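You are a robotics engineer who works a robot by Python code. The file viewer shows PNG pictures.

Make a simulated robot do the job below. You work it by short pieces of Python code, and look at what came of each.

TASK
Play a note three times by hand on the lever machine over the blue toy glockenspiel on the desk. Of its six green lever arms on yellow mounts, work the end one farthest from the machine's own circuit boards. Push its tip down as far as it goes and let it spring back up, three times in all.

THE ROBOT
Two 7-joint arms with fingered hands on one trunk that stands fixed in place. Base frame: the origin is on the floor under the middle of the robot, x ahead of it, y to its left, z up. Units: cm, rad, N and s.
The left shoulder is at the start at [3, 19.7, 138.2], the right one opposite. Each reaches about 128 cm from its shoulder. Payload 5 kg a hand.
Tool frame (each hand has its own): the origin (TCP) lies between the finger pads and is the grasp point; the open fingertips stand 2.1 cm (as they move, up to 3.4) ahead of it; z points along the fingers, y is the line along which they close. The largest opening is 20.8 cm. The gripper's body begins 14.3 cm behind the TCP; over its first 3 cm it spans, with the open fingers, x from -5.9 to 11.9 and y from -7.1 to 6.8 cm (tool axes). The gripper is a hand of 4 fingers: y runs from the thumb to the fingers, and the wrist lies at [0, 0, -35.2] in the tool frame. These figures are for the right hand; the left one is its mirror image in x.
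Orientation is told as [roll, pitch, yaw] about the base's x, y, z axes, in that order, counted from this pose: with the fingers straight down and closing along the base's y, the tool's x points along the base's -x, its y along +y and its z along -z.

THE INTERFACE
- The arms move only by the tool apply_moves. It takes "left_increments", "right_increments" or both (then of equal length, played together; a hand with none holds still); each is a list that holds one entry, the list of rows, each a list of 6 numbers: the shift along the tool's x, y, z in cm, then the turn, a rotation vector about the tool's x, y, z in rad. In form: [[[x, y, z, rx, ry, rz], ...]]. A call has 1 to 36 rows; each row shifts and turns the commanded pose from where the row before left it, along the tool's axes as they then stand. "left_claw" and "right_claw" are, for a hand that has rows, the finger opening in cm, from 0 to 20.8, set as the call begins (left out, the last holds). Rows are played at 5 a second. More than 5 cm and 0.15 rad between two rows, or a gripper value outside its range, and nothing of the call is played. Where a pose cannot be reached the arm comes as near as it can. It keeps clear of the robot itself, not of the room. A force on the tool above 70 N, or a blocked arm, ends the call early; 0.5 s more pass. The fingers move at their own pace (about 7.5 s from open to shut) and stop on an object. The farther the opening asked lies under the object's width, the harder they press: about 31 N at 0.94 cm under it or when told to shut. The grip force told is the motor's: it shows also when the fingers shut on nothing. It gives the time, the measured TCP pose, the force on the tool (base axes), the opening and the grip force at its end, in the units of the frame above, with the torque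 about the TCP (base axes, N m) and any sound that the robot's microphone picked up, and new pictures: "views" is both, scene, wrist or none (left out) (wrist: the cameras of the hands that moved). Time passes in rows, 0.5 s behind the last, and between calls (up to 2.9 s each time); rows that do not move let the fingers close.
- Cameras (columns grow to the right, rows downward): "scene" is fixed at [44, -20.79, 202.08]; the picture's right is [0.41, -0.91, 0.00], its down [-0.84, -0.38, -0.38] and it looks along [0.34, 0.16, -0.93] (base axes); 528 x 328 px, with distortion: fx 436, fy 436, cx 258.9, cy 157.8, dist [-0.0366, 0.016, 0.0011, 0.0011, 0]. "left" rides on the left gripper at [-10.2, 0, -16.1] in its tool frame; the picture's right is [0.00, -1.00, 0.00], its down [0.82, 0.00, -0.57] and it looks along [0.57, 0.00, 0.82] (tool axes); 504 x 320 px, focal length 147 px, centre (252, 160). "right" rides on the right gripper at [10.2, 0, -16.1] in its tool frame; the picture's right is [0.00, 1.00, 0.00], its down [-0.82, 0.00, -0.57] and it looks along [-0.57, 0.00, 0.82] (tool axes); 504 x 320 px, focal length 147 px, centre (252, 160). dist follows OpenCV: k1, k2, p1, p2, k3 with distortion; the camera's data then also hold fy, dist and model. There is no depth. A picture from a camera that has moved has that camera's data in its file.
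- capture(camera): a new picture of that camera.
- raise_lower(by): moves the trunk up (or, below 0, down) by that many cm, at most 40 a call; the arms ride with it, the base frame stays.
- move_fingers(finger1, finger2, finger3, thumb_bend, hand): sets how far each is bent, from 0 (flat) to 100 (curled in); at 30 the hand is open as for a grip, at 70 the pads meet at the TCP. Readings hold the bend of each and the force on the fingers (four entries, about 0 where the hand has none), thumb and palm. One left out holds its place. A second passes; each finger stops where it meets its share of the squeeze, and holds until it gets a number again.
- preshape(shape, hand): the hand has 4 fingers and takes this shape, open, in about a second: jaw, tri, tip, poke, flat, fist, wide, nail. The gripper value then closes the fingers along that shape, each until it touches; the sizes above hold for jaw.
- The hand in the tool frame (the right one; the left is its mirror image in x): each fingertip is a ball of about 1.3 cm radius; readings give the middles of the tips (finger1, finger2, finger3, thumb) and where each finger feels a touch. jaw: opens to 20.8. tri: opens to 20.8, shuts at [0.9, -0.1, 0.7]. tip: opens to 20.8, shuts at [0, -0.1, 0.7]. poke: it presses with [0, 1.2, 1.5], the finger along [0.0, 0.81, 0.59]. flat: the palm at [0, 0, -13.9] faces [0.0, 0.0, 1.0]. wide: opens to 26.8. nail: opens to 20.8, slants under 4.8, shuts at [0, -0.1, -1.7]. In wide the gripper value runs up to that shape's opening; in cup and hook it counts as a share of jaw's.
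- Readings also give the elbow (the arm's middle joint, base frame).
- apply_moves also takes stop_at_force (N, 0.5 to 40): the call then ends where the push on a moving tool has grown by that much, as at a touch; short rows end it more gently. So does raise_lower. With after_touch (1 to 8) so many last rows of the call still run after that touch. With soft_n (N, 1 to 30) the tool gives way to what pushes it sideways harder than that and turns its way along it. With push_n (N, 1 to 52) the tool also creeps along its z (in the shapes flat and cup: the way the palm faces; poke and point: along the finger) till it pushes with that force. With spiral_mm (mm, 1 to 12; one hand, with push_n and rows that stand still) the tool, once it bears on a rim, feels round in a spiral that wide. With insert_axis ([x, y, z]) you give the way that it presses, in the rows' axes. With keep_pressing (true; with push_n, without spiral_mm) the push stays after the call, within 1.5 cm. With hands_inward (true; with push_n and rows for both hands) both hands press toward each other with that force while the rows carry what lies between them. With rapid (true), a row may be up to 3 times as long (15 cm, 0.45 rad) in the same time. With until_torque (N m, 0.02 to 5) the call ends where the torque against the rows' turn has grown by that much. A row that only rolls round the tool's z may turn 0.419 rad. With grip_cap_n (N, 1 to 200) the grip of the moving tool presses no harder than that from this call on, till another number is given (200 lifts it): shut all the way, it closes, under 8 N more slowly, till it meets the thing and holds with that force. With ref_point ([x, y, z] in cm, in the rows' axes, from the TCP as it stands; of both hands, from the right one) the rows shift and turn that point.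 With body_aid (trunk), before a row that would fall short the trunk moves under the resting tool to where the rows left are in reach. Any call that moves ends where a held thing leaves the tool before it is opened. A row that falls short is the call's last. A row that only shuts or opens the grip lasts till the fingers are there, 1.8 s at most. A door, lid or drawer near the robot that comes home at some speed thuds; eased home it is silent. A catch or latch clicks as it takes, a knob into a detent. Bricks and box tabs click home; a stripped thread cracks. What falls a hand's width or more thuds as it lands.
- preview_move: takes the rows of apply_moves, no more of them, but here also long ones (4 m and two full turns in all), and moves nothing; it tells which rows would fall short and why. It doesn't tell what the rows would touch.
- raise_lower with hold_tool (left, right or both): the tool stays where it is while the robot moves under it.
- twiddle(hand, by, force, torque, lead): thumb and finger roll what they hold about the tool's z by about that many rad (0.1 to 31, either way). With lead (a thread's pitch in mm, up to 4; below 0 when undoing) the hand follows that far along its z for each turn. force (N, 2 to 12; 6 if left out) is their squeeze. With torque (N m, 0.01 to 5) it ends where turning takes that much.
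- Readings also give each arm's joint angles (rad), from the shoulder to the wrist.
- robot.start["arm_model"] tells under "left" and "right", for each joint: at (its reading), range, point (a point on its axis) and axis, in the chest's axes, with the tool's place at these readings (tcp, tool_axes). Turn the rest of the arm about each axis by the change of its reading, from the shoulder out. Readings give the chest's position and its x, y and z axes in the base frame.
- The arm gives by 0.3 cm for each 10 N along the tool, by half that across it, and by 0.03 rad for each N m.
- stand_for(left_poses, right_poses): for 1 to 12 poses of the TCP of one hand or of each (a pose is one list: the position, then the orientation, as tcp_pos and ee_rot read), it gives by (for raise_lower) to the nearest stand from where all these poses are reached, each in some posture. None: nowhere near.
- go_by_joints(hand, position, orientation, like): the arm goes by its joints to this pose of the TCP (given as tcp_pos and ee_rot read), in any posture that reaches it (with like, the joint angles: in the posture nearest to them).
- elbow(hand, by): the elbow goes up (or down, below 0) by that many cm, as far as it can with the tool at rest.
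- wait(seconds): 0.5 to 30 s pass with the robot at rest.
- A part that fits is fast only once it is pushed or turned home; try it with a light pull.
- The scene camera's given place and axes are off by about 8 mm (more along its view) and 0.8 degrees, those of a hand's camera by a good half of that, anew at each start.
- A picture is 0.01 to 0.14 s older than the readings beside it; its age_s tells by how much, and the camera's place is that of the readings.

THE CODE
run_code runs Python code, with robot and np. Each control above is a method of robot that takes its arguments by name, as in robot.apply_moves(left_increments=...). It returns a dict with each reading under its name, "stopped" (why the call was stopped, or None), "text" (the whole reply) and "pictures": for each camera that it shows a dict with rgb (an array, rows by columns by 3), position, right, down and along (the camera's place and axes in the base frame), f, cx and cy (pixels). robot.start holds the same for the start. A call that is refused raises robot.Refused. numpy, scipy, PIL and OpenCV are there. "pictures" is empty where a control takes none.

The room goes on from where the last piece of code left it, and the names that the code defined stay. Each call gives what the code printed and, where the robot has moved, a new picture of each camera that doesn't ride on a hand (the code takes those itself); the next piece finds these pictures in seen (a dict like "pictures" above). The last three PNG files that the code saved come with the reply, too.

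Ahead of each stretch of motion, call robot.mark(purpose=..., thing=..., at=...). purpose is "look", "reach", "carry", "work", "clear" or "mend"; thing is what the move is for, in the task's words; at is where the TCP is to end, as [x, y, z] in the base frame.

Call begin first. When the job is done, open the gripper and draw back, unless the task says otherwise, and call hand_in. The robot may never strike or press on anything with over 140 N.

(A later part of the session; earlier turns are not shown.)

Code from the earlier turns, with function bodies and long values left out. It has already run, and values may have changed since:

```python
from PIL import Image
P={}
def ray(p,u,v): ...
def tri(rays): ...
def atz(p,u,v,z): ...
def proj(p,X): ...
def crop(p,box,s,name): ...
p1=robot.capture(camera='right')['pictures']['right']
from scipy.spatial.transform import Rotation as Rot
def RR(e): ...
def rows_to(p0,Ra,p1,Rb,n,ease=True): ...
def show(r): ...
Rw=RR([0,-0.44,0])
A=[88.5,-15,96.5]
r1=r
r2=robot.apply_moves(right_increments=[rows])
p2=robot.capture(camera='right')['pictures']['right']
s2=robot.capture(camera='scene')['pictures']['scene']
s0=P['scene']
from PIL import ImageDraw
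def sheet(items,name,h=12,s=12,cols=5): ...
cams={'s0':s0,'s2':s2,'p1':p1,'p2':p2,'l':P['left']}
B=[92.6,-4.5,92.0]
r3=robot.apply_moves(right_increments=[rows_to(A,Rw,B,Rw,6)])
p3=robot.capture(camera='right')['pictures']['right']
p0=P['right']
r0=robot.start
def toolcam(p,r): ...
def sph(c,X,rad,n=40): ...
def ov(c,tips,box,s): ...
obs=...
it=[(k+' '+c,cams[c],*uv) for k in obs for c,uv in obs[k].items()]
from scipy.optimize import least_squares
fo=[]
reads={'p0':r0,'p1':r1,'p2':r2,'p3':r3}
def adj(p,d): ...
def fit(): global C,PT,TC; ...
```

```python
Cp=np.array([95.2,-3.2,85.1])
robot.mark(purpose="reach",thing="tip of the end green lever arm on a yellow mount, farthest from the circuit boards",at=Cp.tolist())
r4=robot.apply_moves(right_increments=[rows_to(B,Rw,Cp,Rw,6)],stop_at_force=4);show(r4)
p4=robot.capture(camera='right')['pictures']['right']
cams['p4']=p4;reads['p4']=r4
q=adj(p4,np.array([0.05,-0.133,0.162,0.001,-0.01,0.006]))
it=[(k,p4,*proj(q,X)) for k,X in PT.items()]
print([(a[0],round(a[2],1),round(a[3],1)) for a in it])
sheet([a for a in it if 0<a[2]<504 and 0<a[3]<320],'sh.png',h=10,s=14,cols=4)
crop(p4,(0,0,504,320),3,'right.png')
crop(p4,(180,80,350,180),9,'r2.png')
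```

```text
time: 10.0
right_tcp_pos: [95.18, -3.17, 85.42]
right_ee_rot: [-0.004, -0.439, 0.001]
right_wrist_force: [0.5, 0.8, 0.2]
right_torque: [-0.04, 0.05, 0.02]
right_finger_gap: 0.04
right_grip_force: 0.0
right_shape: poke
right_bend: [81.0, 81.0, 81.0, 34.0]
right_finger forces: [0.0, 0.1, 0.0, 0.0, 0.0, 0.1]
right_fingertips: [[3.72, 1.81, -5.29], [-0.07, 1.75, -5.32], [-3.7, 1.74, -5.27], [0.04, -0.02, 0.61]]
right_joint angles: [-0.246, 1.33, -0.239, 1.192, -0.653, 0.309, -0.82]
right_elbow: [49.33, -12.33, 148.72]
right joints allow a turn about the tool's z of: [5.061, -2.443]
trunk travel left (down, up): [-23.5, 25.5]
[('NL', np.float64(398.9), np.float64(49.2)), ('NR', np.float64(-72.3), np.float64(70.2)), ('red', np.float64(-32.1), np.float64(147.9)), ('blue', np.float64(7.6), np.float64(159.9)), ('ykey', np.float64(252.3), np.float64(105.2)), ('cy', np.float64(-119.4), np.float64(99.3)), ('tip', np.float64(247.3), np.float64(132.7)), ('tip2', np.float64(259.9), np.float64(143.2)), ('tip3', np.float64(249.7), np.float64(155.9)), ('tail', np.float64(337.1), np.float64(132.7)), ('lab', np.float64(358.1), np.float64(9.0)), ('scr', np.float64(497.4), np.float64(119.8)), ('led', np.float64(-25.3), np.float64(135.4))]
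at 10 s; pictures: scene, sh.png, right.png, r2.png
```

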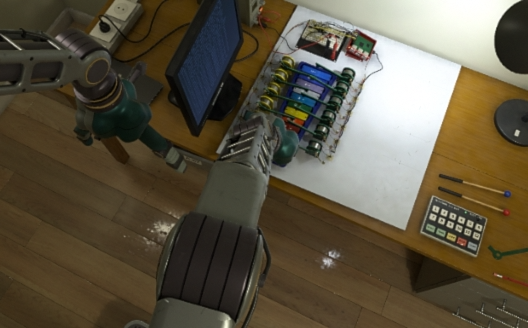

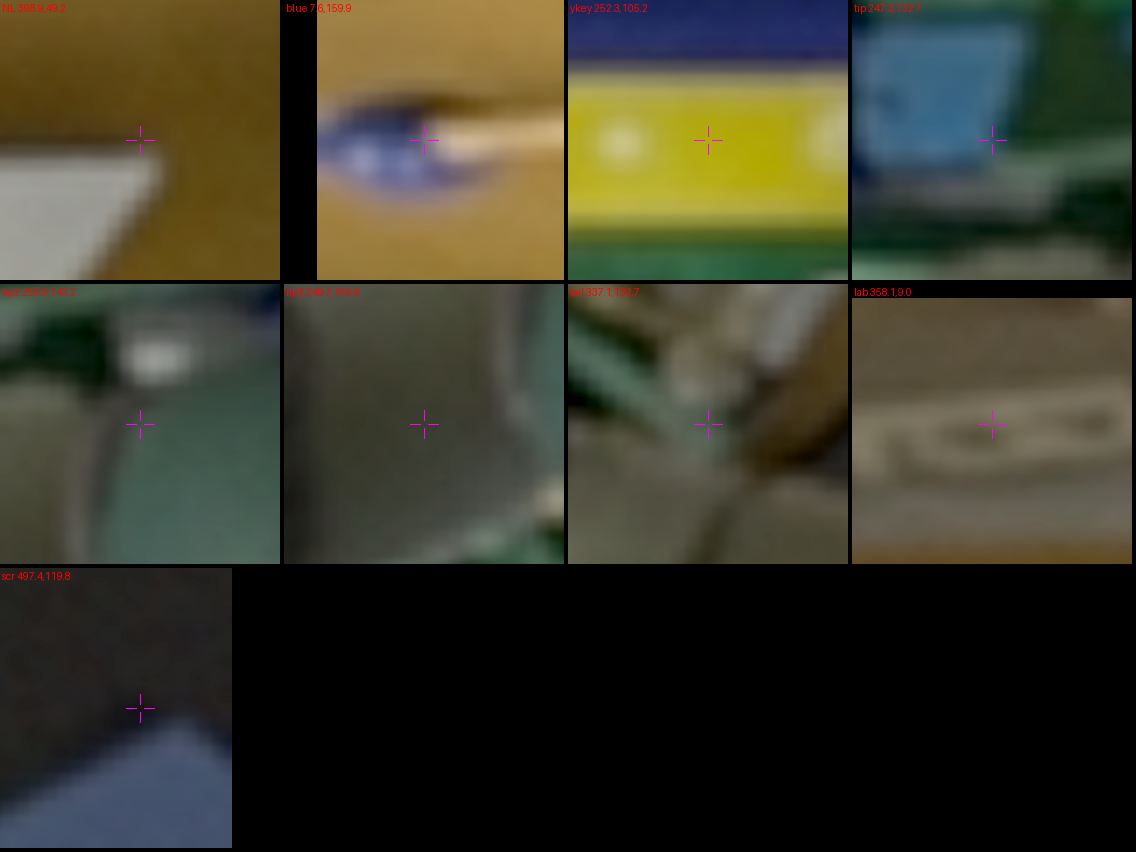

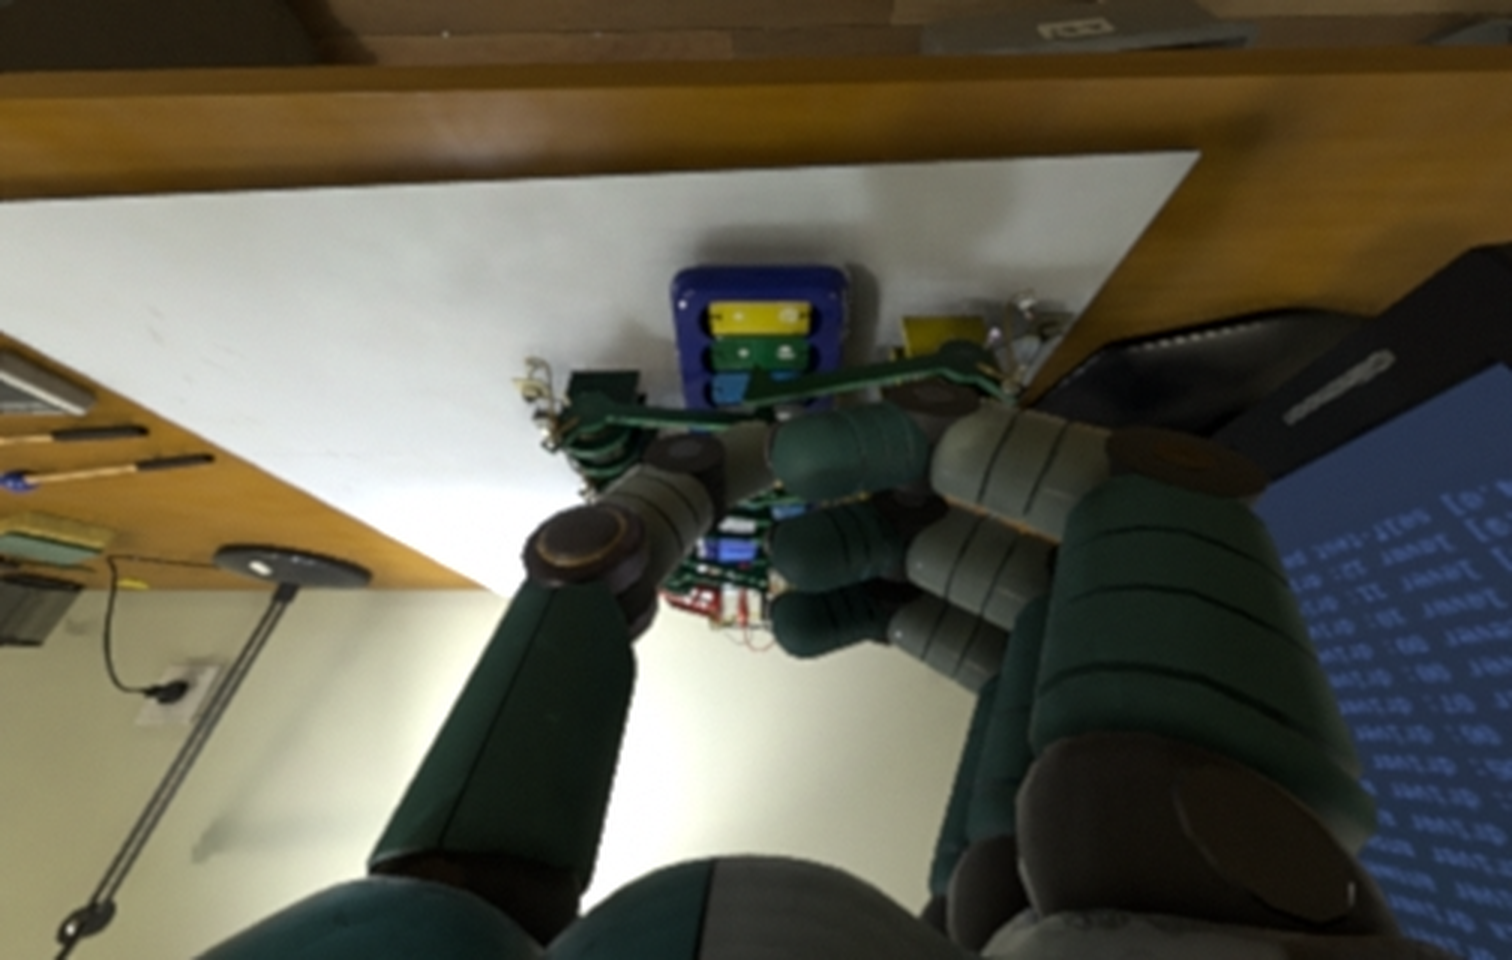

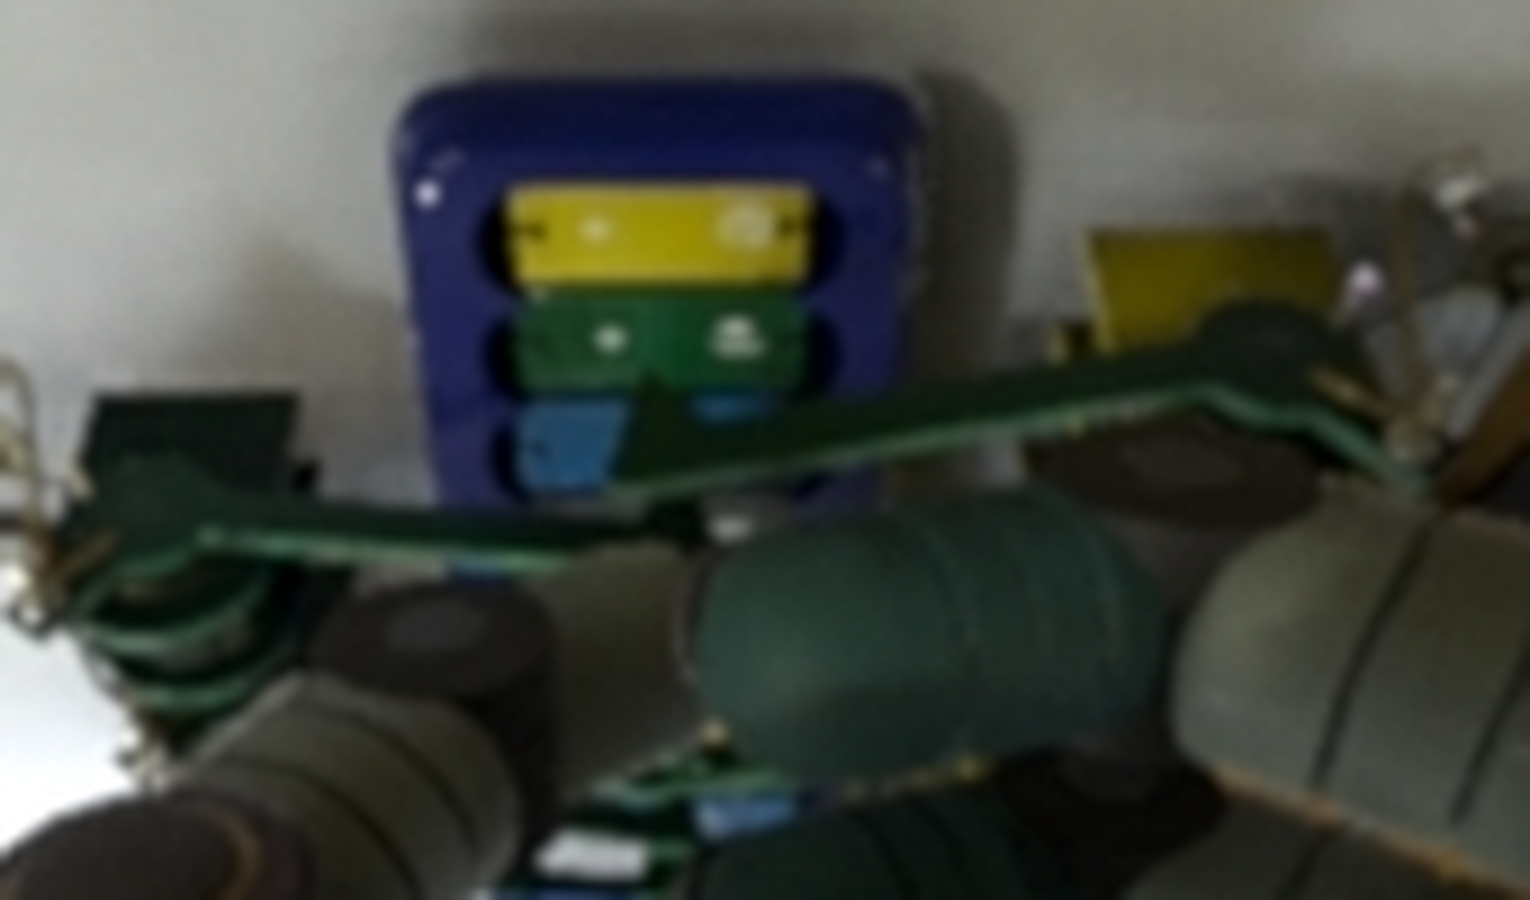

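```python
for k,uv in {'NL':(401.0,50.2),'ykey':(253.3,106.0),'tip':(247.0,134.4),'tail':(338.5,134.3),'lab':(358.6,9.4),'scr':(500.3,120.4)}.items(): obs[k]['p4']=uv
obs['ym']={'p2':(334.6,95.8),'p3':(298.2,92.7),'p4':(300.7,105.7)}
obs['gm']={'p2':(268.8,109.4),'p3':(225.6,109.0),'p4':(213.3,123.6)}
obs['gm2']={'p2':(253.3,109.6),'p3':(207.1,109.3),'p4':(190.6,123.9)}
fit()
for k in reads:
    c=toolcam(cams[k],reads[k]);print(c['position'],c['right'],c['along'])
th=np.array(r4['right_tcp_pos'])+RR(r4['right_ee_rot'])@np.array(r4['right_fingertips'][3]);print('thumb centre',th)
def atx(p,u,v,x):
    o,d=ray(p,u,v);return o+d*(x-o[0])/d[0]
print('hammer',atx(C['p4'],252.3,121.3,PT['tip'][0]-.15),'green key',atz(C['p4'],253.5,117.8,PT['ykey'][2]),'pivot',atx(C['p4'],320.5,120,PT['tip'][0]-.4))
print([ (k, np.round(np.array(r4['right_tcp_pos'])+RR(r4['right_ee_rot'])@np.array(k),2)) for k in r4['right_fingertips']])
```

```text
cost 21.11959710525508 86 scene [-0.064 -0.053  2.401  0.009 -0.003 -0.012] hand [ 0.018 -0.134  0.163 -0.    -0.009  0.006]
NL [87.918 14.362 75.312] [0.18  0.194 0.179] {'s0': [-0.1, -0.1], 'p1': [-0.1, 0.3], 'p2': [0.2, -0.0], 'l': [-0.0, 0.0], 'p3': [0.2, 0.2], 'p4': [-0.3, -0.3]}
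NR [ 89.333 -46.673  75.285] [0.201 0.156 0.178] {'s2': [-0.2, -0.6], 'p0': [-0.1, 0.0], 'p2': [-0.2, 0.0], 'p3': [0.0, -0.1]}
red [107.32  -72.559  75.257] [0.289 0.275 0.307] {'s2': [0.0, 0.0], 'p1': [-0.1, -0.1], 'p2': [0.2, -0.0], 'p3': [-0.1, 0.0]}
blue [113.231 -71.489  75.242] [0.311 0.289 0.313] {'s2': [0.0, 0.1], 'p2': [0.2, 0.1], 'p3': [-0.1, 0.0]}
ykey [93.53  -3.131 77.959] [0.237 0.099 0.267] {'s0': [-0.0, -0.4], 'p2': [0.1, 0.0], 'p3': [-0.0, -0.1], 'p4': [-0.1, -0.1]}
cy [ 92.638 -59.093  76.631] [0.238 0.219 0.271] {'s2': [0.0, 0.1], 'p1': [0.1, -0.1], 'p2': [0.0, 0.1]}
tip [95.169 -3.99  81.811] [0.236 0.102 0.221] {'s0': [0.2, 0.1], 'p2': [0.3, 0.0], 'p3': [-0.6, 0.3], 'p4': [0.2, -0.2]}
tip2 [98.403 -1.989 81.187] [0.336 0.156 0.331] {'s0': [0.2, 0.4], 'p2': [-0.2, 0.2], 'p3': [0.4, -0.0]}
tip3 [100.666  -3.721  82.212] [0.363 0.135 0.341] {'s0': [-0.4, -0.2], 'p3': [-0.3, -0.1]}
tail [94.806  8.437 82.236] [0.241 0.18  0.222] {'s0': [1.1, -0.0], 'p2': [0.2, 0.3], 'p3': [0.2, 0.1], 'p4': [-0.1, -0.3]}
lab [101.804  40.83    9.904] [0.616 0.981 1.622] {'p2': [-0.1, 0.2], 'p3': [-0.0, -0.1], 'p1': [0.0, -0.1], 'p4': [0.1, 0.0]}
scr [89.585 20.139 85.122] [0.197 0.271 0.172] {'s0': [-0.4, 0.6], 'p0': [-0.1, 0.1], 'p2': [-0.1, 0.1], 'p3': [0.1, -0.2], 'p4': [-0.0, 0.2]}
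led [102.033 -61.263  75.845] [0.272 0.262 0.266] {'p0': [0.1, 0.0], 'p2': [-0.3, -0.1], 'p3': [0.1, 0.0]}
ym [95.764  4.687 75.387] [0.344 0.195 0.403] {'p2': [0.0, -0.3], 'p3': [0.0, 0.2], 'p4': [-0.0, 0.0]}
gm [ 99.762 -10.836  75.313] [0.298 0.118 0.298] {'p2': [-0.0, -0.2], 'p3': [0.0, 0.1], 'p4': [-0.0, 0.0]}
gm2 [ 99.414 -14.969  75.704] [0.279 0.138 0.282] {'p2': [-0.0, -0.2], 'p3': [-0.1, -0.0], 'p4': [0.1, 0.2]}
[ 10.236   0.064 -16.12 ] [-0.002  1.    -0.003] [-0.574  0.001  0.819]
[ 10.226   0.076 -16.12 ] [-0.002  1.    -0.003] [-0.573  0.001  0.819]
[ 10.298   0.007 -16.136] [-0.002  1.    -0.   ] [-0.57  -0.001  0.822]
[ 10.281   0.052 -16.057] [-0.003  1.     0.001] [-0.571 -0.002  0.821]
[ 10.409   0.202 -16.135] [-0.007  1.     0.003] [-0.574 -0.006  0.819]
thumb centre [95.403 -3.192 84.851]
hammer [95.019 -3.281 79.502] green key [95.824 -3.111 77.959] pivot [94.769  6.601 79.639]
[([3.72, 1.81, -5.29], array([89.57, -1.34, 88.62])), ([-0.07, 1.75, -5.32], array([92.98, -1.4 , 90.26])), ([-3.7, 1.74, -5.27], array([96.29, -1.41, 91.76])), ([0.04, -0.02, 0.61], array([95.4 , -3.19, 84.85]))]
at 10 s; pictures: none, as the robot has not moved
```

```python
def vrow(dz): return [float(a) for a in np.r_[Rw.T@np.array([0,0,dz]),0,0,0]]
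TH="tip of the end green lever arm on a yellow mount, farthest from the circuit boards"
robot.mark(purpose="work",thing=TH,at=[95.2,-3.2,81.8])
r5=robot.apply_moves(right_increments=[[vrow(-0.45)]*4+[vrow(-0.25)]*3+[vrow(-0.15)]*12],stop_at_force=4,views='wrist');show(r5)
p5=r5['pictures']['right']
crop(p5,(180,90,350,190),9,'r2.png')
```

```text
time: 12.5
right_tcp_pos: [95.04, -3.07, 82.66]
right_ee_rot: [-0.004, -0.439, 0.001]
right_wrist_force: [-0.2, 1.0, -0.6]
right_torque: [-0.01, -0.05, 0.01]
right_finger_gap: 0.04
right_grip_force: 0.1
right_shape: poke
right_bend: [81.0, 81.0, 81.0, 34.0]
right_finger forces: [0.0, 0.0, 0.0, 0.1, 0.7, 0.0]
right_fingertips: [[3.72, 1.81, -5.29], [-0.07, 1.75, -5.32], [-3.7, 1.74, -5.27], [0.04, -0.02, 0.61]]
right_touch: [-, -, -, [0.89, 0.36, 2.3]]
right_joint angles: [-0.236, 1.377, -0.246, 1.157, -0.654, 0.293, -0.815]
right_elbow: [49.52, -12.03, 146.4]
right joints allow a turn about the tool's z of: [5.061, -2.443]
trunk travel left (down, up): [-23.5, 25.5]
heard: thud
stopped in row 10 (right hand): the force on the tool changed by as much as was asked; the commanded pose now lies on the row's line, as far along as the tool got
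at 12 s; pictures: scene, r2.png
```

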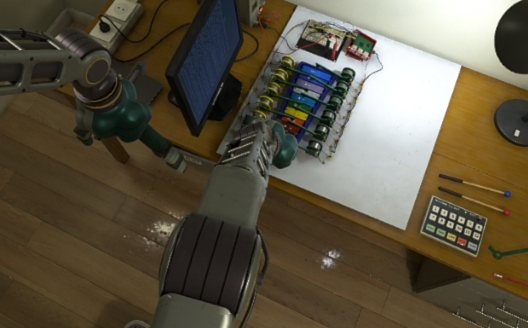

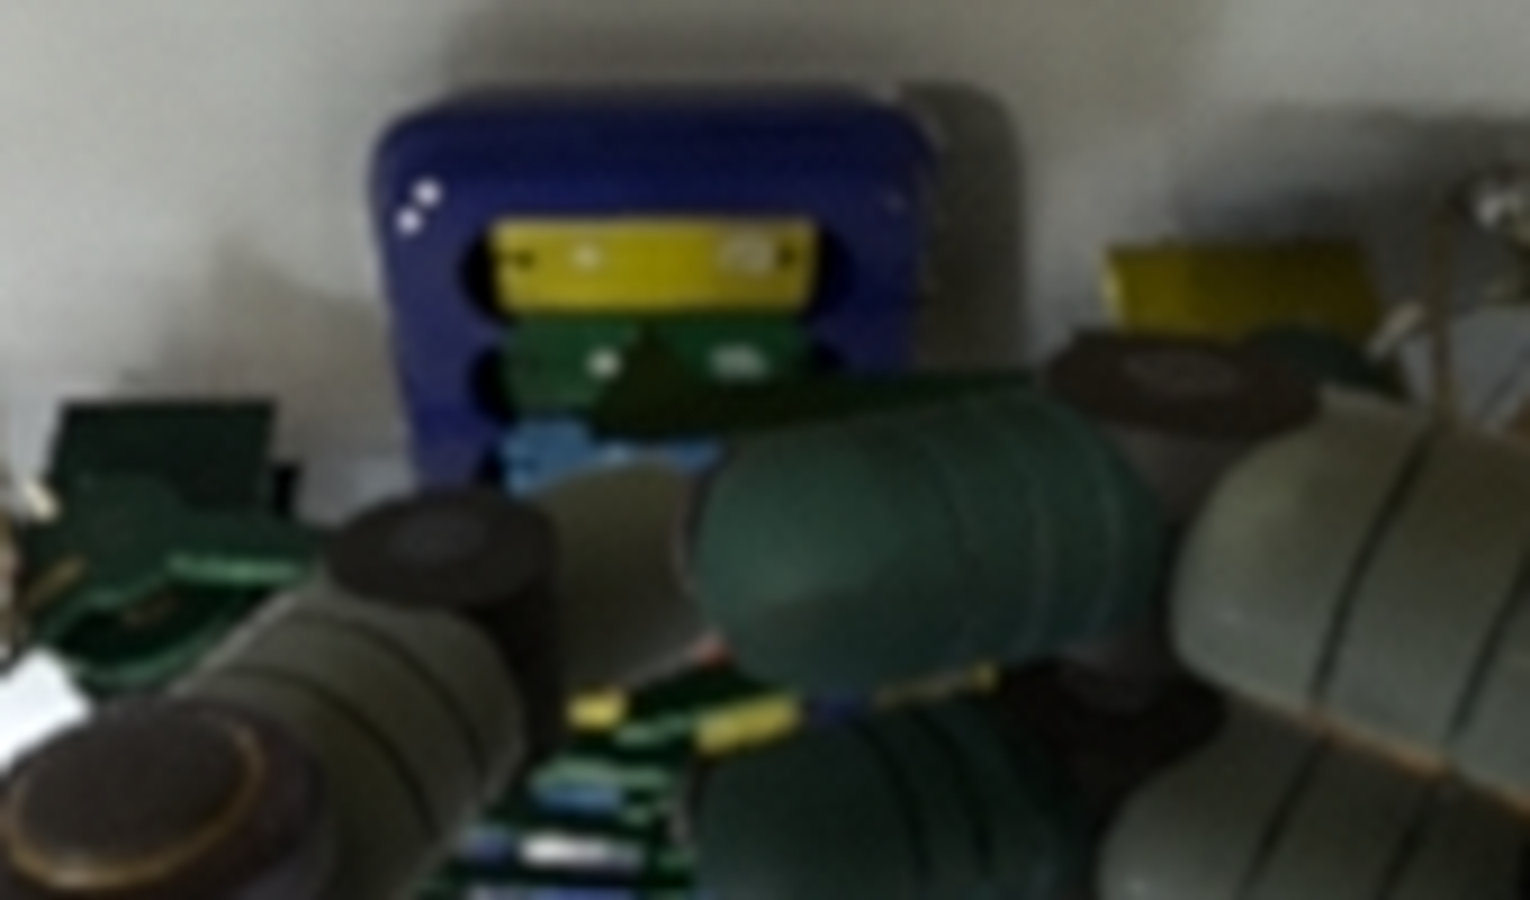

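```python
rc=robot.capture(camera='right');print(rc['text'])
p5b=rc['pictures']['right']
hd=np.array([0.018,-0.134,0.163,0,-0.009,0.006])
q=adj(p5b,hd)
print('hammer',atx(q,252.2,126.2,95.1),'top',atx(q,245.3,138.6,95.3))
def gcrop(p,box,s,g=0.6):
    return Image.fromarray((255*(p['rgb']/255.)**g).astype(np.uint8)).crop(box).resize(((box[2]-box[0])*s,(box[3]-box[1])*s),Image.LANCZOS)
gcrop(p5b,(200,105,320,170),12).save('r2.png')
gcrop(p5b,(0,0,504,320),3,0.8).save('right.png')
```

```text
taken
hammer [95.1   -3.169 77.854] top [95.3   -4.127 79.941]
at 12 s; pictures: r2.png, right.png
```

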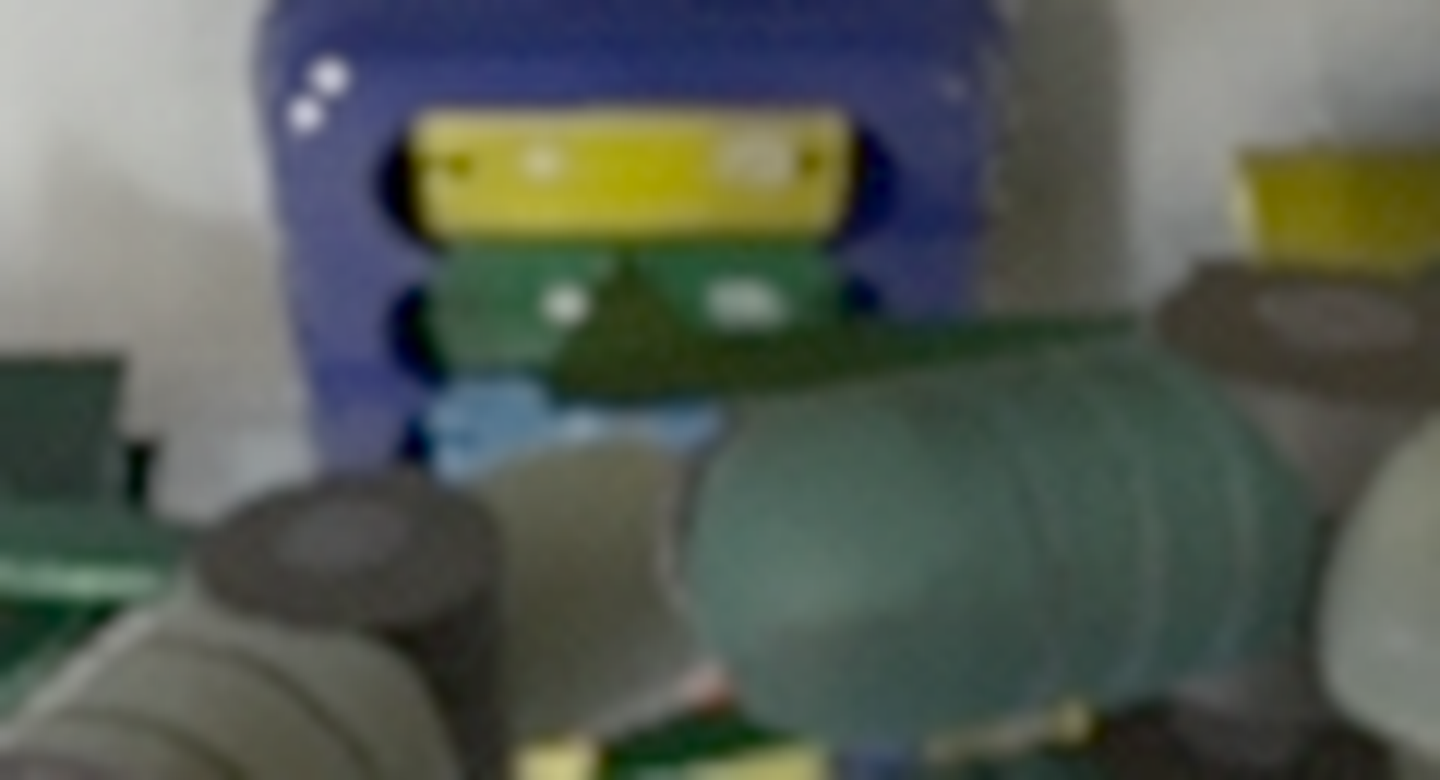

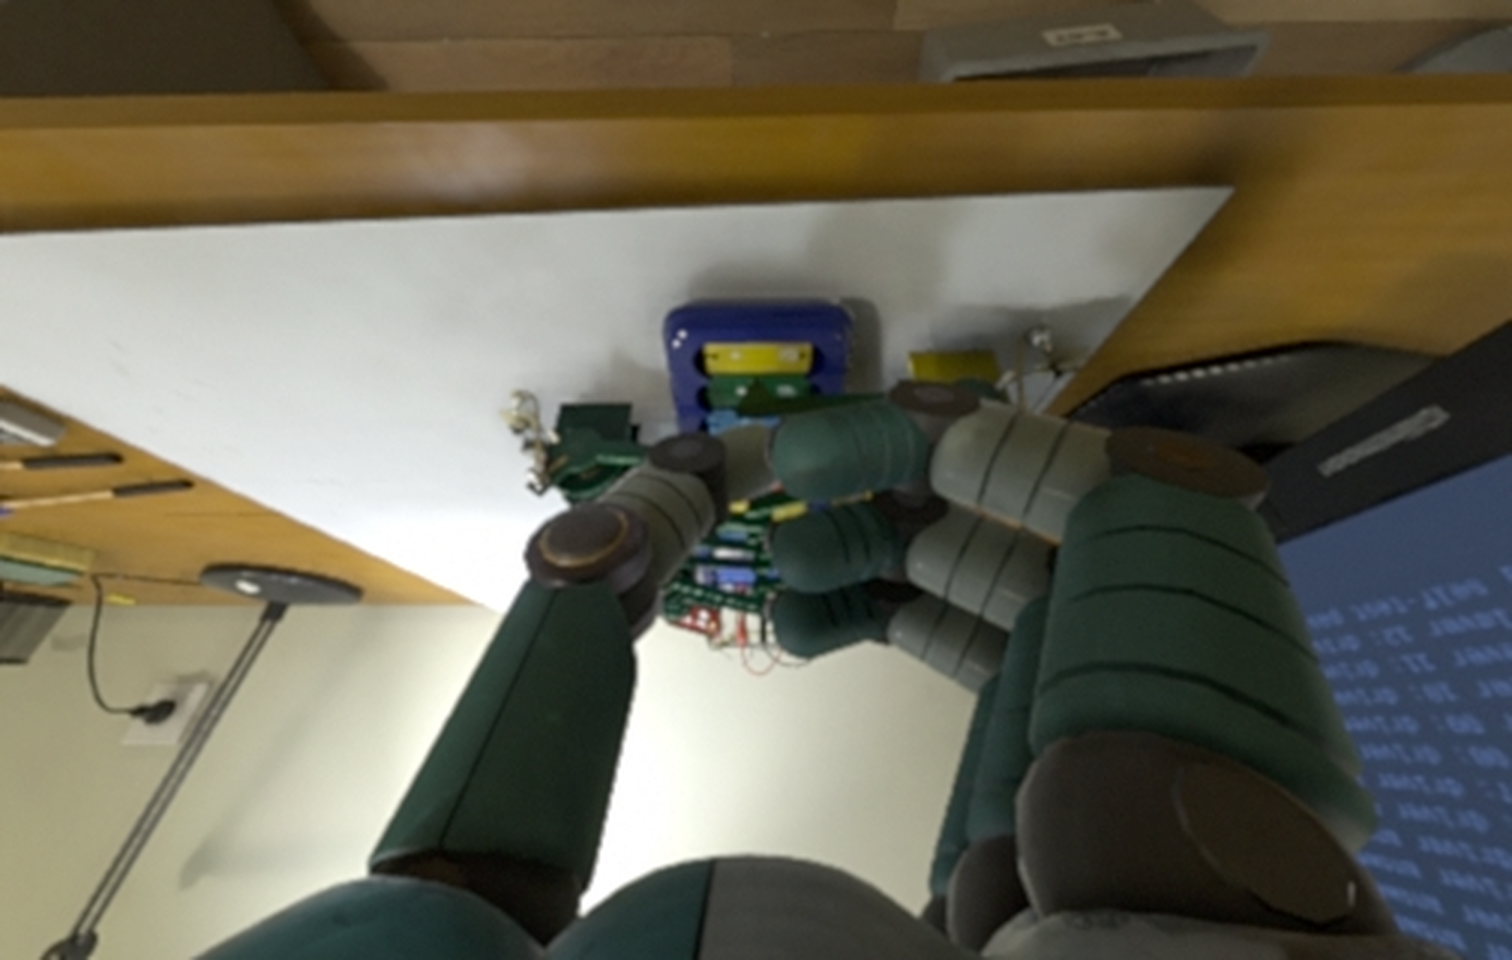

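```python
robot.mark(purpose="work",thing=TH,at=[95.2,-3.2,85.4])
r6=robot.apply_moves(right_increments=[[vrow(0.8),vrow(1.2),vrow(0.8)]],views='wrist');show(r6)
p6=r6['pictures']['right']
S=Image.new('RGB',(1400,1000));S.paste(gcrop(p4,(200,105,340,155),10),(0,0));S.paste(gcrop(p6,(200,105,340,155),10),(0,500));S.save('r2.png')
```

```text
time: 13.6
right_tcp_pos: [95.21, -3.03, 85.35]
right_ee_rot: [-0.004, -0.439, 0.001]
right_wrist_force: [0.0, 0.1, 0.4]
right_torque: [0.01, -0.03, -0.02]
right_finger_gap: 0.04
right_grip_force: 0.1
right_shape: poke
right_bend: [81.0, 81.0, 81.0, 34.0]
right_finger forces: [0.0, 0.0, 0.1, 0.0, 0.0, 0.0]
right_fingertips: [[3.72, 1.81, -5.29], [-0.07, 1.75, -5.32], [-3.7, 1.74, -5.27], [0.01, 0.09, 0.54]]
right_joint angles: [-0.246, 1.328, -0.237, 1.192, -0.654, 0.309, -0.82]
right_elbow: [49.03, -12.4, 148.64]
right joints allow a turn about the tool's z of: [5.061, -2.443]
trunk travel left (down, up): [-23.5, 25.5]
at 14 s; pictures: scene, r2.png
```

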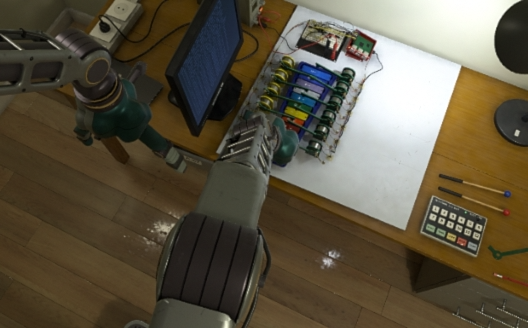

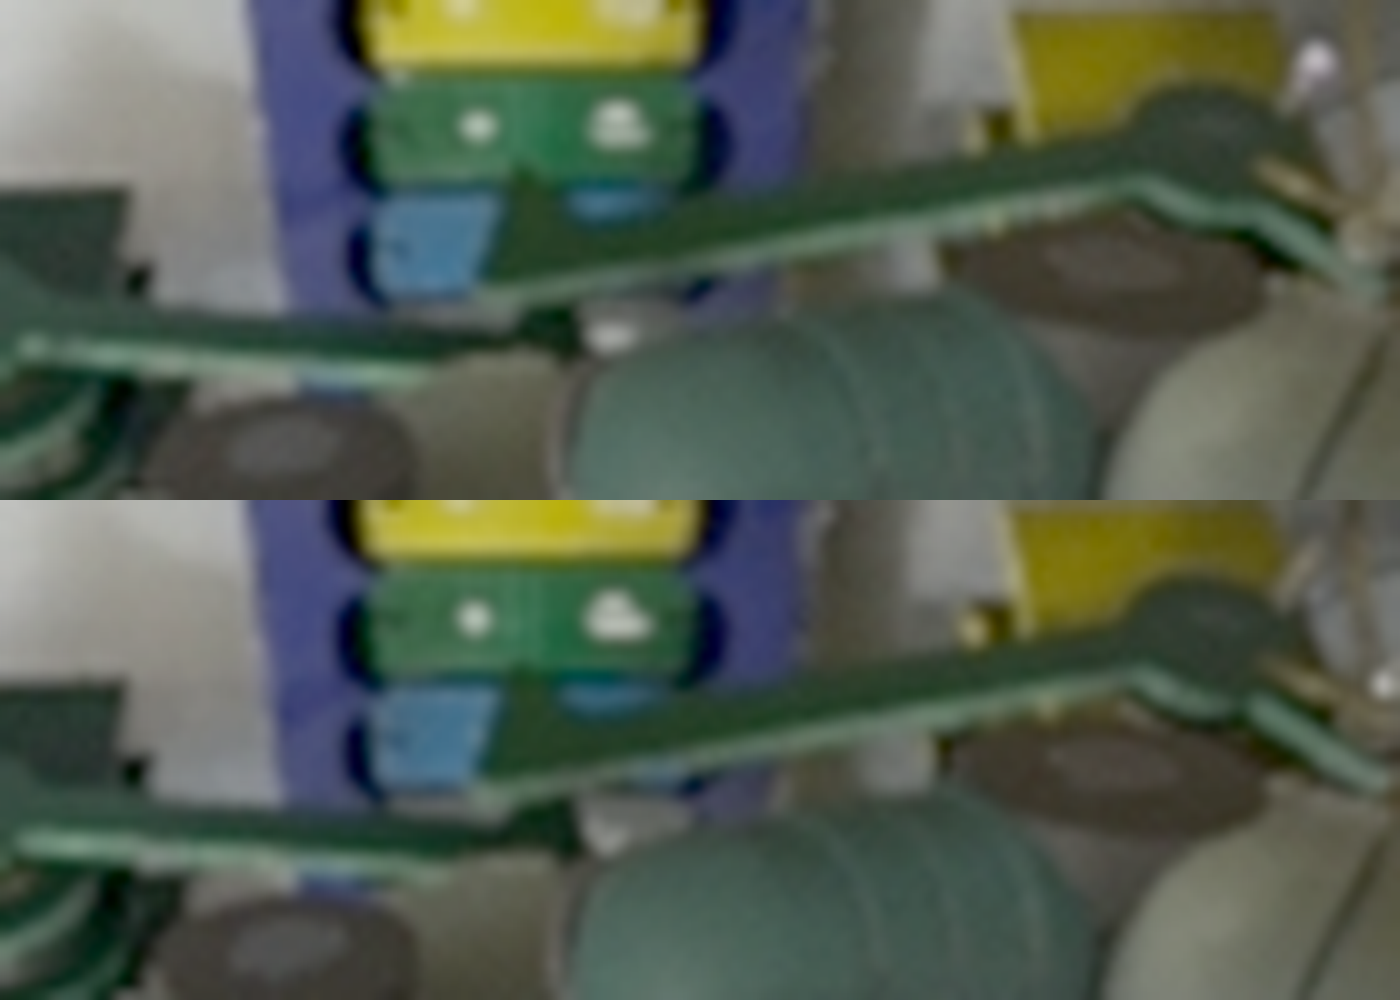

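```python
down=[vrow(-0.45)]*4+[vrow(-0.25)]*3+[vrow(-0.15)]*7
robot.mark(purpose="work",thing=TH,at=[95.1,-3.1,82.6])
r7=robot.apply_moves(right_increments=[down],stop_at_force=4,views='wrist');show(r7)
p7=r7['pictures']['right']
S=Image.new('RGB',(1400,1000));S.paste(gcrop(p5b,(200,105,340,155),10),(0,0));S.paste(gcrop(p7,(200,105,340,155),10),(0,500));S.save('r2.png')
```

```text
time: 16.7
right_tcp_pos: [95.35, -3.07, 82.25]
right_ee_rot: [-0.004, -0.441, 0.0]
right_wrist_force: [2.2, 0.4, 1.0]
right_torque: [0.01, -0.03, 0.01]
right_finger_gap: 0.04
right_grip_force: 0.0
right_shape: poke
right_bend: [81.0, 81.0, 81.0, 34.0]
right_finger forces: [0.1, 0.0, 0.0, 0.1, 2.6, 0.0]
right_fingertips: [[3.72, 1.81, -5.29], [-0.07, 1.75, -5.32], [-3.7, 1.74, -5.27], [-0.04, 0.04, 0.56]]
right_touch: [-, -, -, [0.93, -0.62, 1.87]]
right_joint angles: [-0.234, 1.384, -0.244, 1.148, -0.658, 0.291, -0.813]
right_elbow: [49.65, -11.75, 146.03]
right joints allow a turn about the tool's z of: [5.061, -2.443]
trunk travel left (down, up): [-23.5, 25.5]
heard: thud
stopped in row 13 (right hand): the force on the tool changed by as much as was asked; the commanded pose now lies on the row's line, as far along as the tool got
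at 17 s; pictures: scene, r2.png
```

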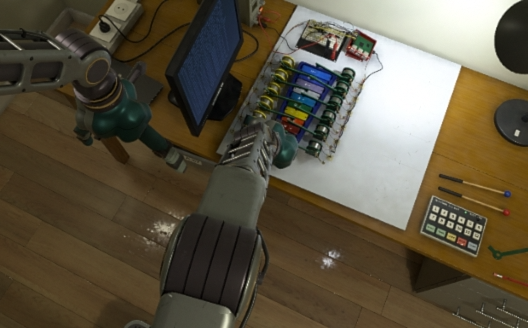

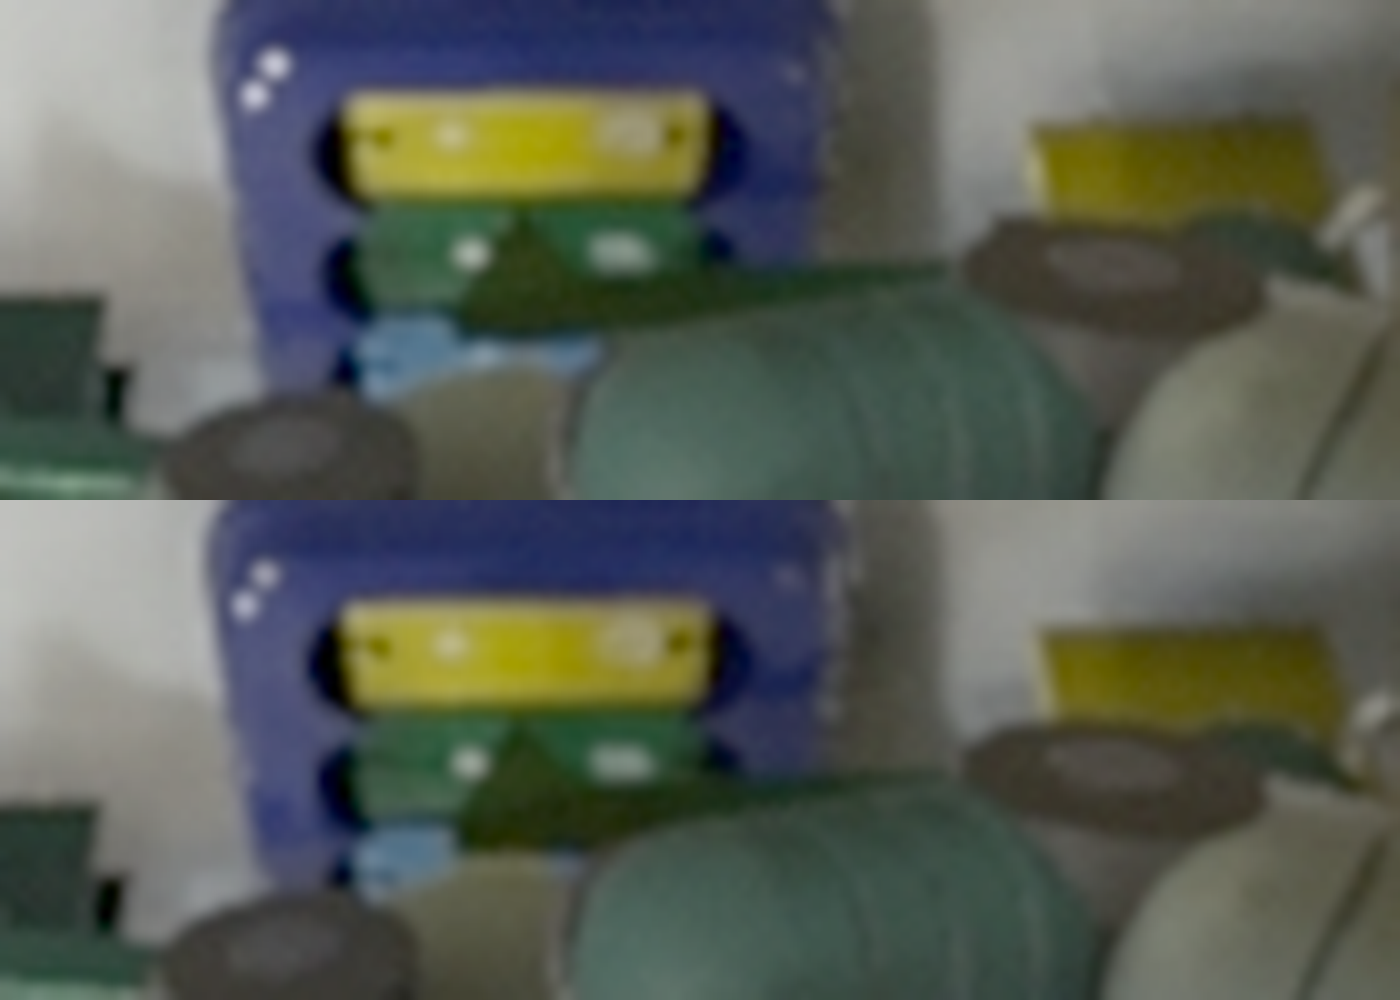

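```python
def brow(d): return [float(a) for a in np.r_[Rw.T@np.array(d,float),0,0,0]]
robot.mark(purpose="work",thing=TH,at=[94.95,-3.1,85.2])
r8=robot.apply_moves(right_increments=[[vrow(0.9),brow([-0.12,0,1.3]),brow([-0.15,0,0.9])]],views='wrist');show(r8)
p8=r8['pictures']['right']
S=Image.new('RGB',(1400,1000));S.paste(gcrop(p4,(200,105,340,155),10),(0,0));S.paste(gcrop(p8,(200,105,340,155),10),(0,500));S.save('r2.png')
```

```text
time: 17.7
right_tcp_pos: [94.9, -3.26, 85.34]
right_ee_rot: [-0.004, -0.441, 0.0]
right_wrist_force: [0.4, -0.2, -0.7]
right_torque: [-0.05, 0.0, 0.01]
right_finger_gap: 0.04
right_grip_force: 0.0
right_shape: poke
right_bend: [81.0, 81.0, 81.0, 34.0]
right_finger forces: [0.1, 0.0, 0.0, 0.0, 0.1, 0.1]
right_fingertips: [[3.72, 1.81, -5.29], [-0.07, 1.75, -5.32], [-3.7, 1.74, -5.27], [-0.04, 0.04, 0.56]]
right_joint angles: [-0.25, 1.326, -0.243, 1.201, -0.658, 0.302, -0.815]
right_elbow: [49.21, -12.26, 149.18]
right joints allow a turn about the tool's z of: [5.061, -2.443]
trunk travel left (down, up): [-23.5, 25.5]
at 18 s; pictures: scene, r2.png
```

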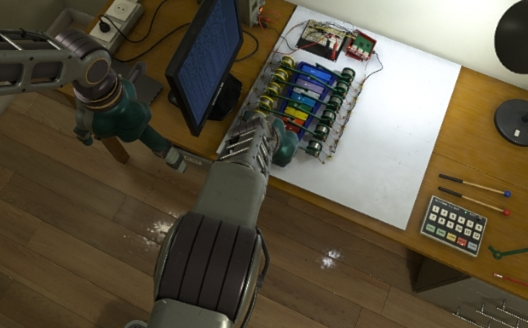

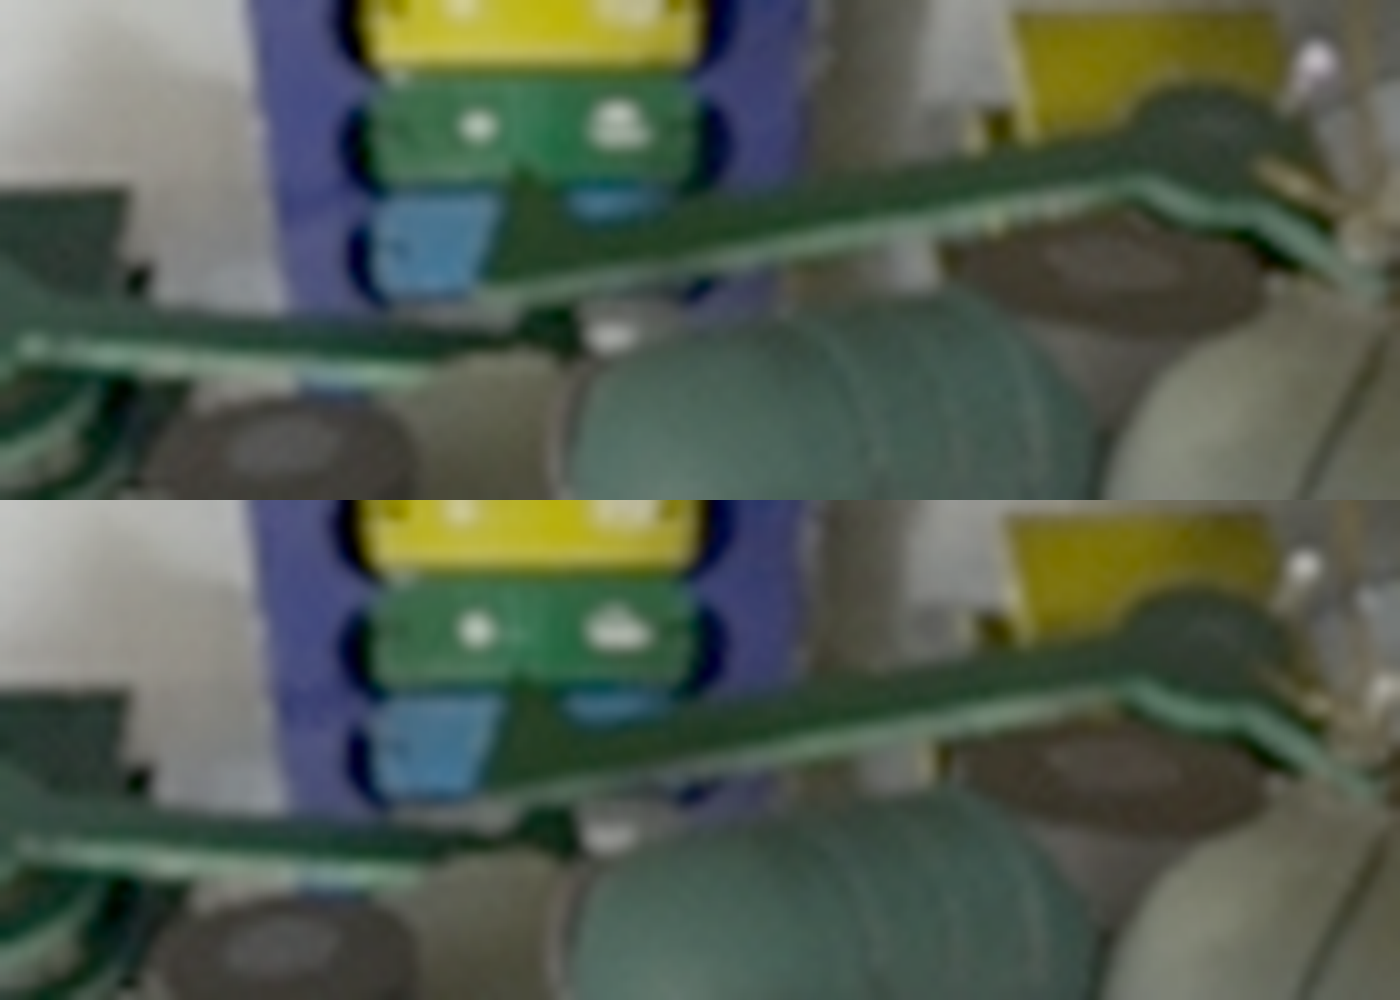

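```python
robot.mark(purpose="work",thing=TH,at=[94.95,-3.2,82.6])
r9=robot.apply_moves(right_increments=[down],stop_at_force=4,views='wrist');show(r9)
p9=r9['pictures']['right']
S=Image.new('RGB',(1400,1000));S.paste(gcrop(p5b,(200,105,340,155),10),(0,0));S.paste(gcrop(p9,(200,105,340,155),10),(0,500));S.save('r2.png')
```

```text
time: 20.4
right_tcp_pos: [95.0, -3.16, 82.79]
right_ee_rot: [-0.006, -0.44, 0.0]
right_wrist_force: [-1.1, 0.2, 1.2]
right_torque: [0.02, 0.03, 0.01]
right_finger_gap: 0.04
right_grip_force: 0.0
right_shape: poke
right_bend: [81.0, 81.0, 81.0, 34.0]
right_finger forces: [0.0, 0.1, 0.0, 0.0, 1.5, 0.0]
right_fingertips: [[3.72, 1.81, -5.29], [-0.07, 1.75, -5.32], [-3.7, 1.74, -5.27], [0.05, 0.03, 0.54]]
right_touch: [-, -, -, [0.91, 0.61, 2.44]]
right_joint angles: [-0.239, 1.374, -0.248, 1.166, -0.658, 0.288, -0.808]
right_elbow: [49.78, -11.64, 146.73]
right joints allow a turn about the tool's z of: [5.061, -2.443]
trunk travel left (down, up): [-23.5, 25.5]
heard: thud
stopped in row 11 (right hand): the force on the tool changed by as much as was asked; the commanded pose now lies on the row's line, as far along as the tool got
at 20 s; pictures: scene, r2.png
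```

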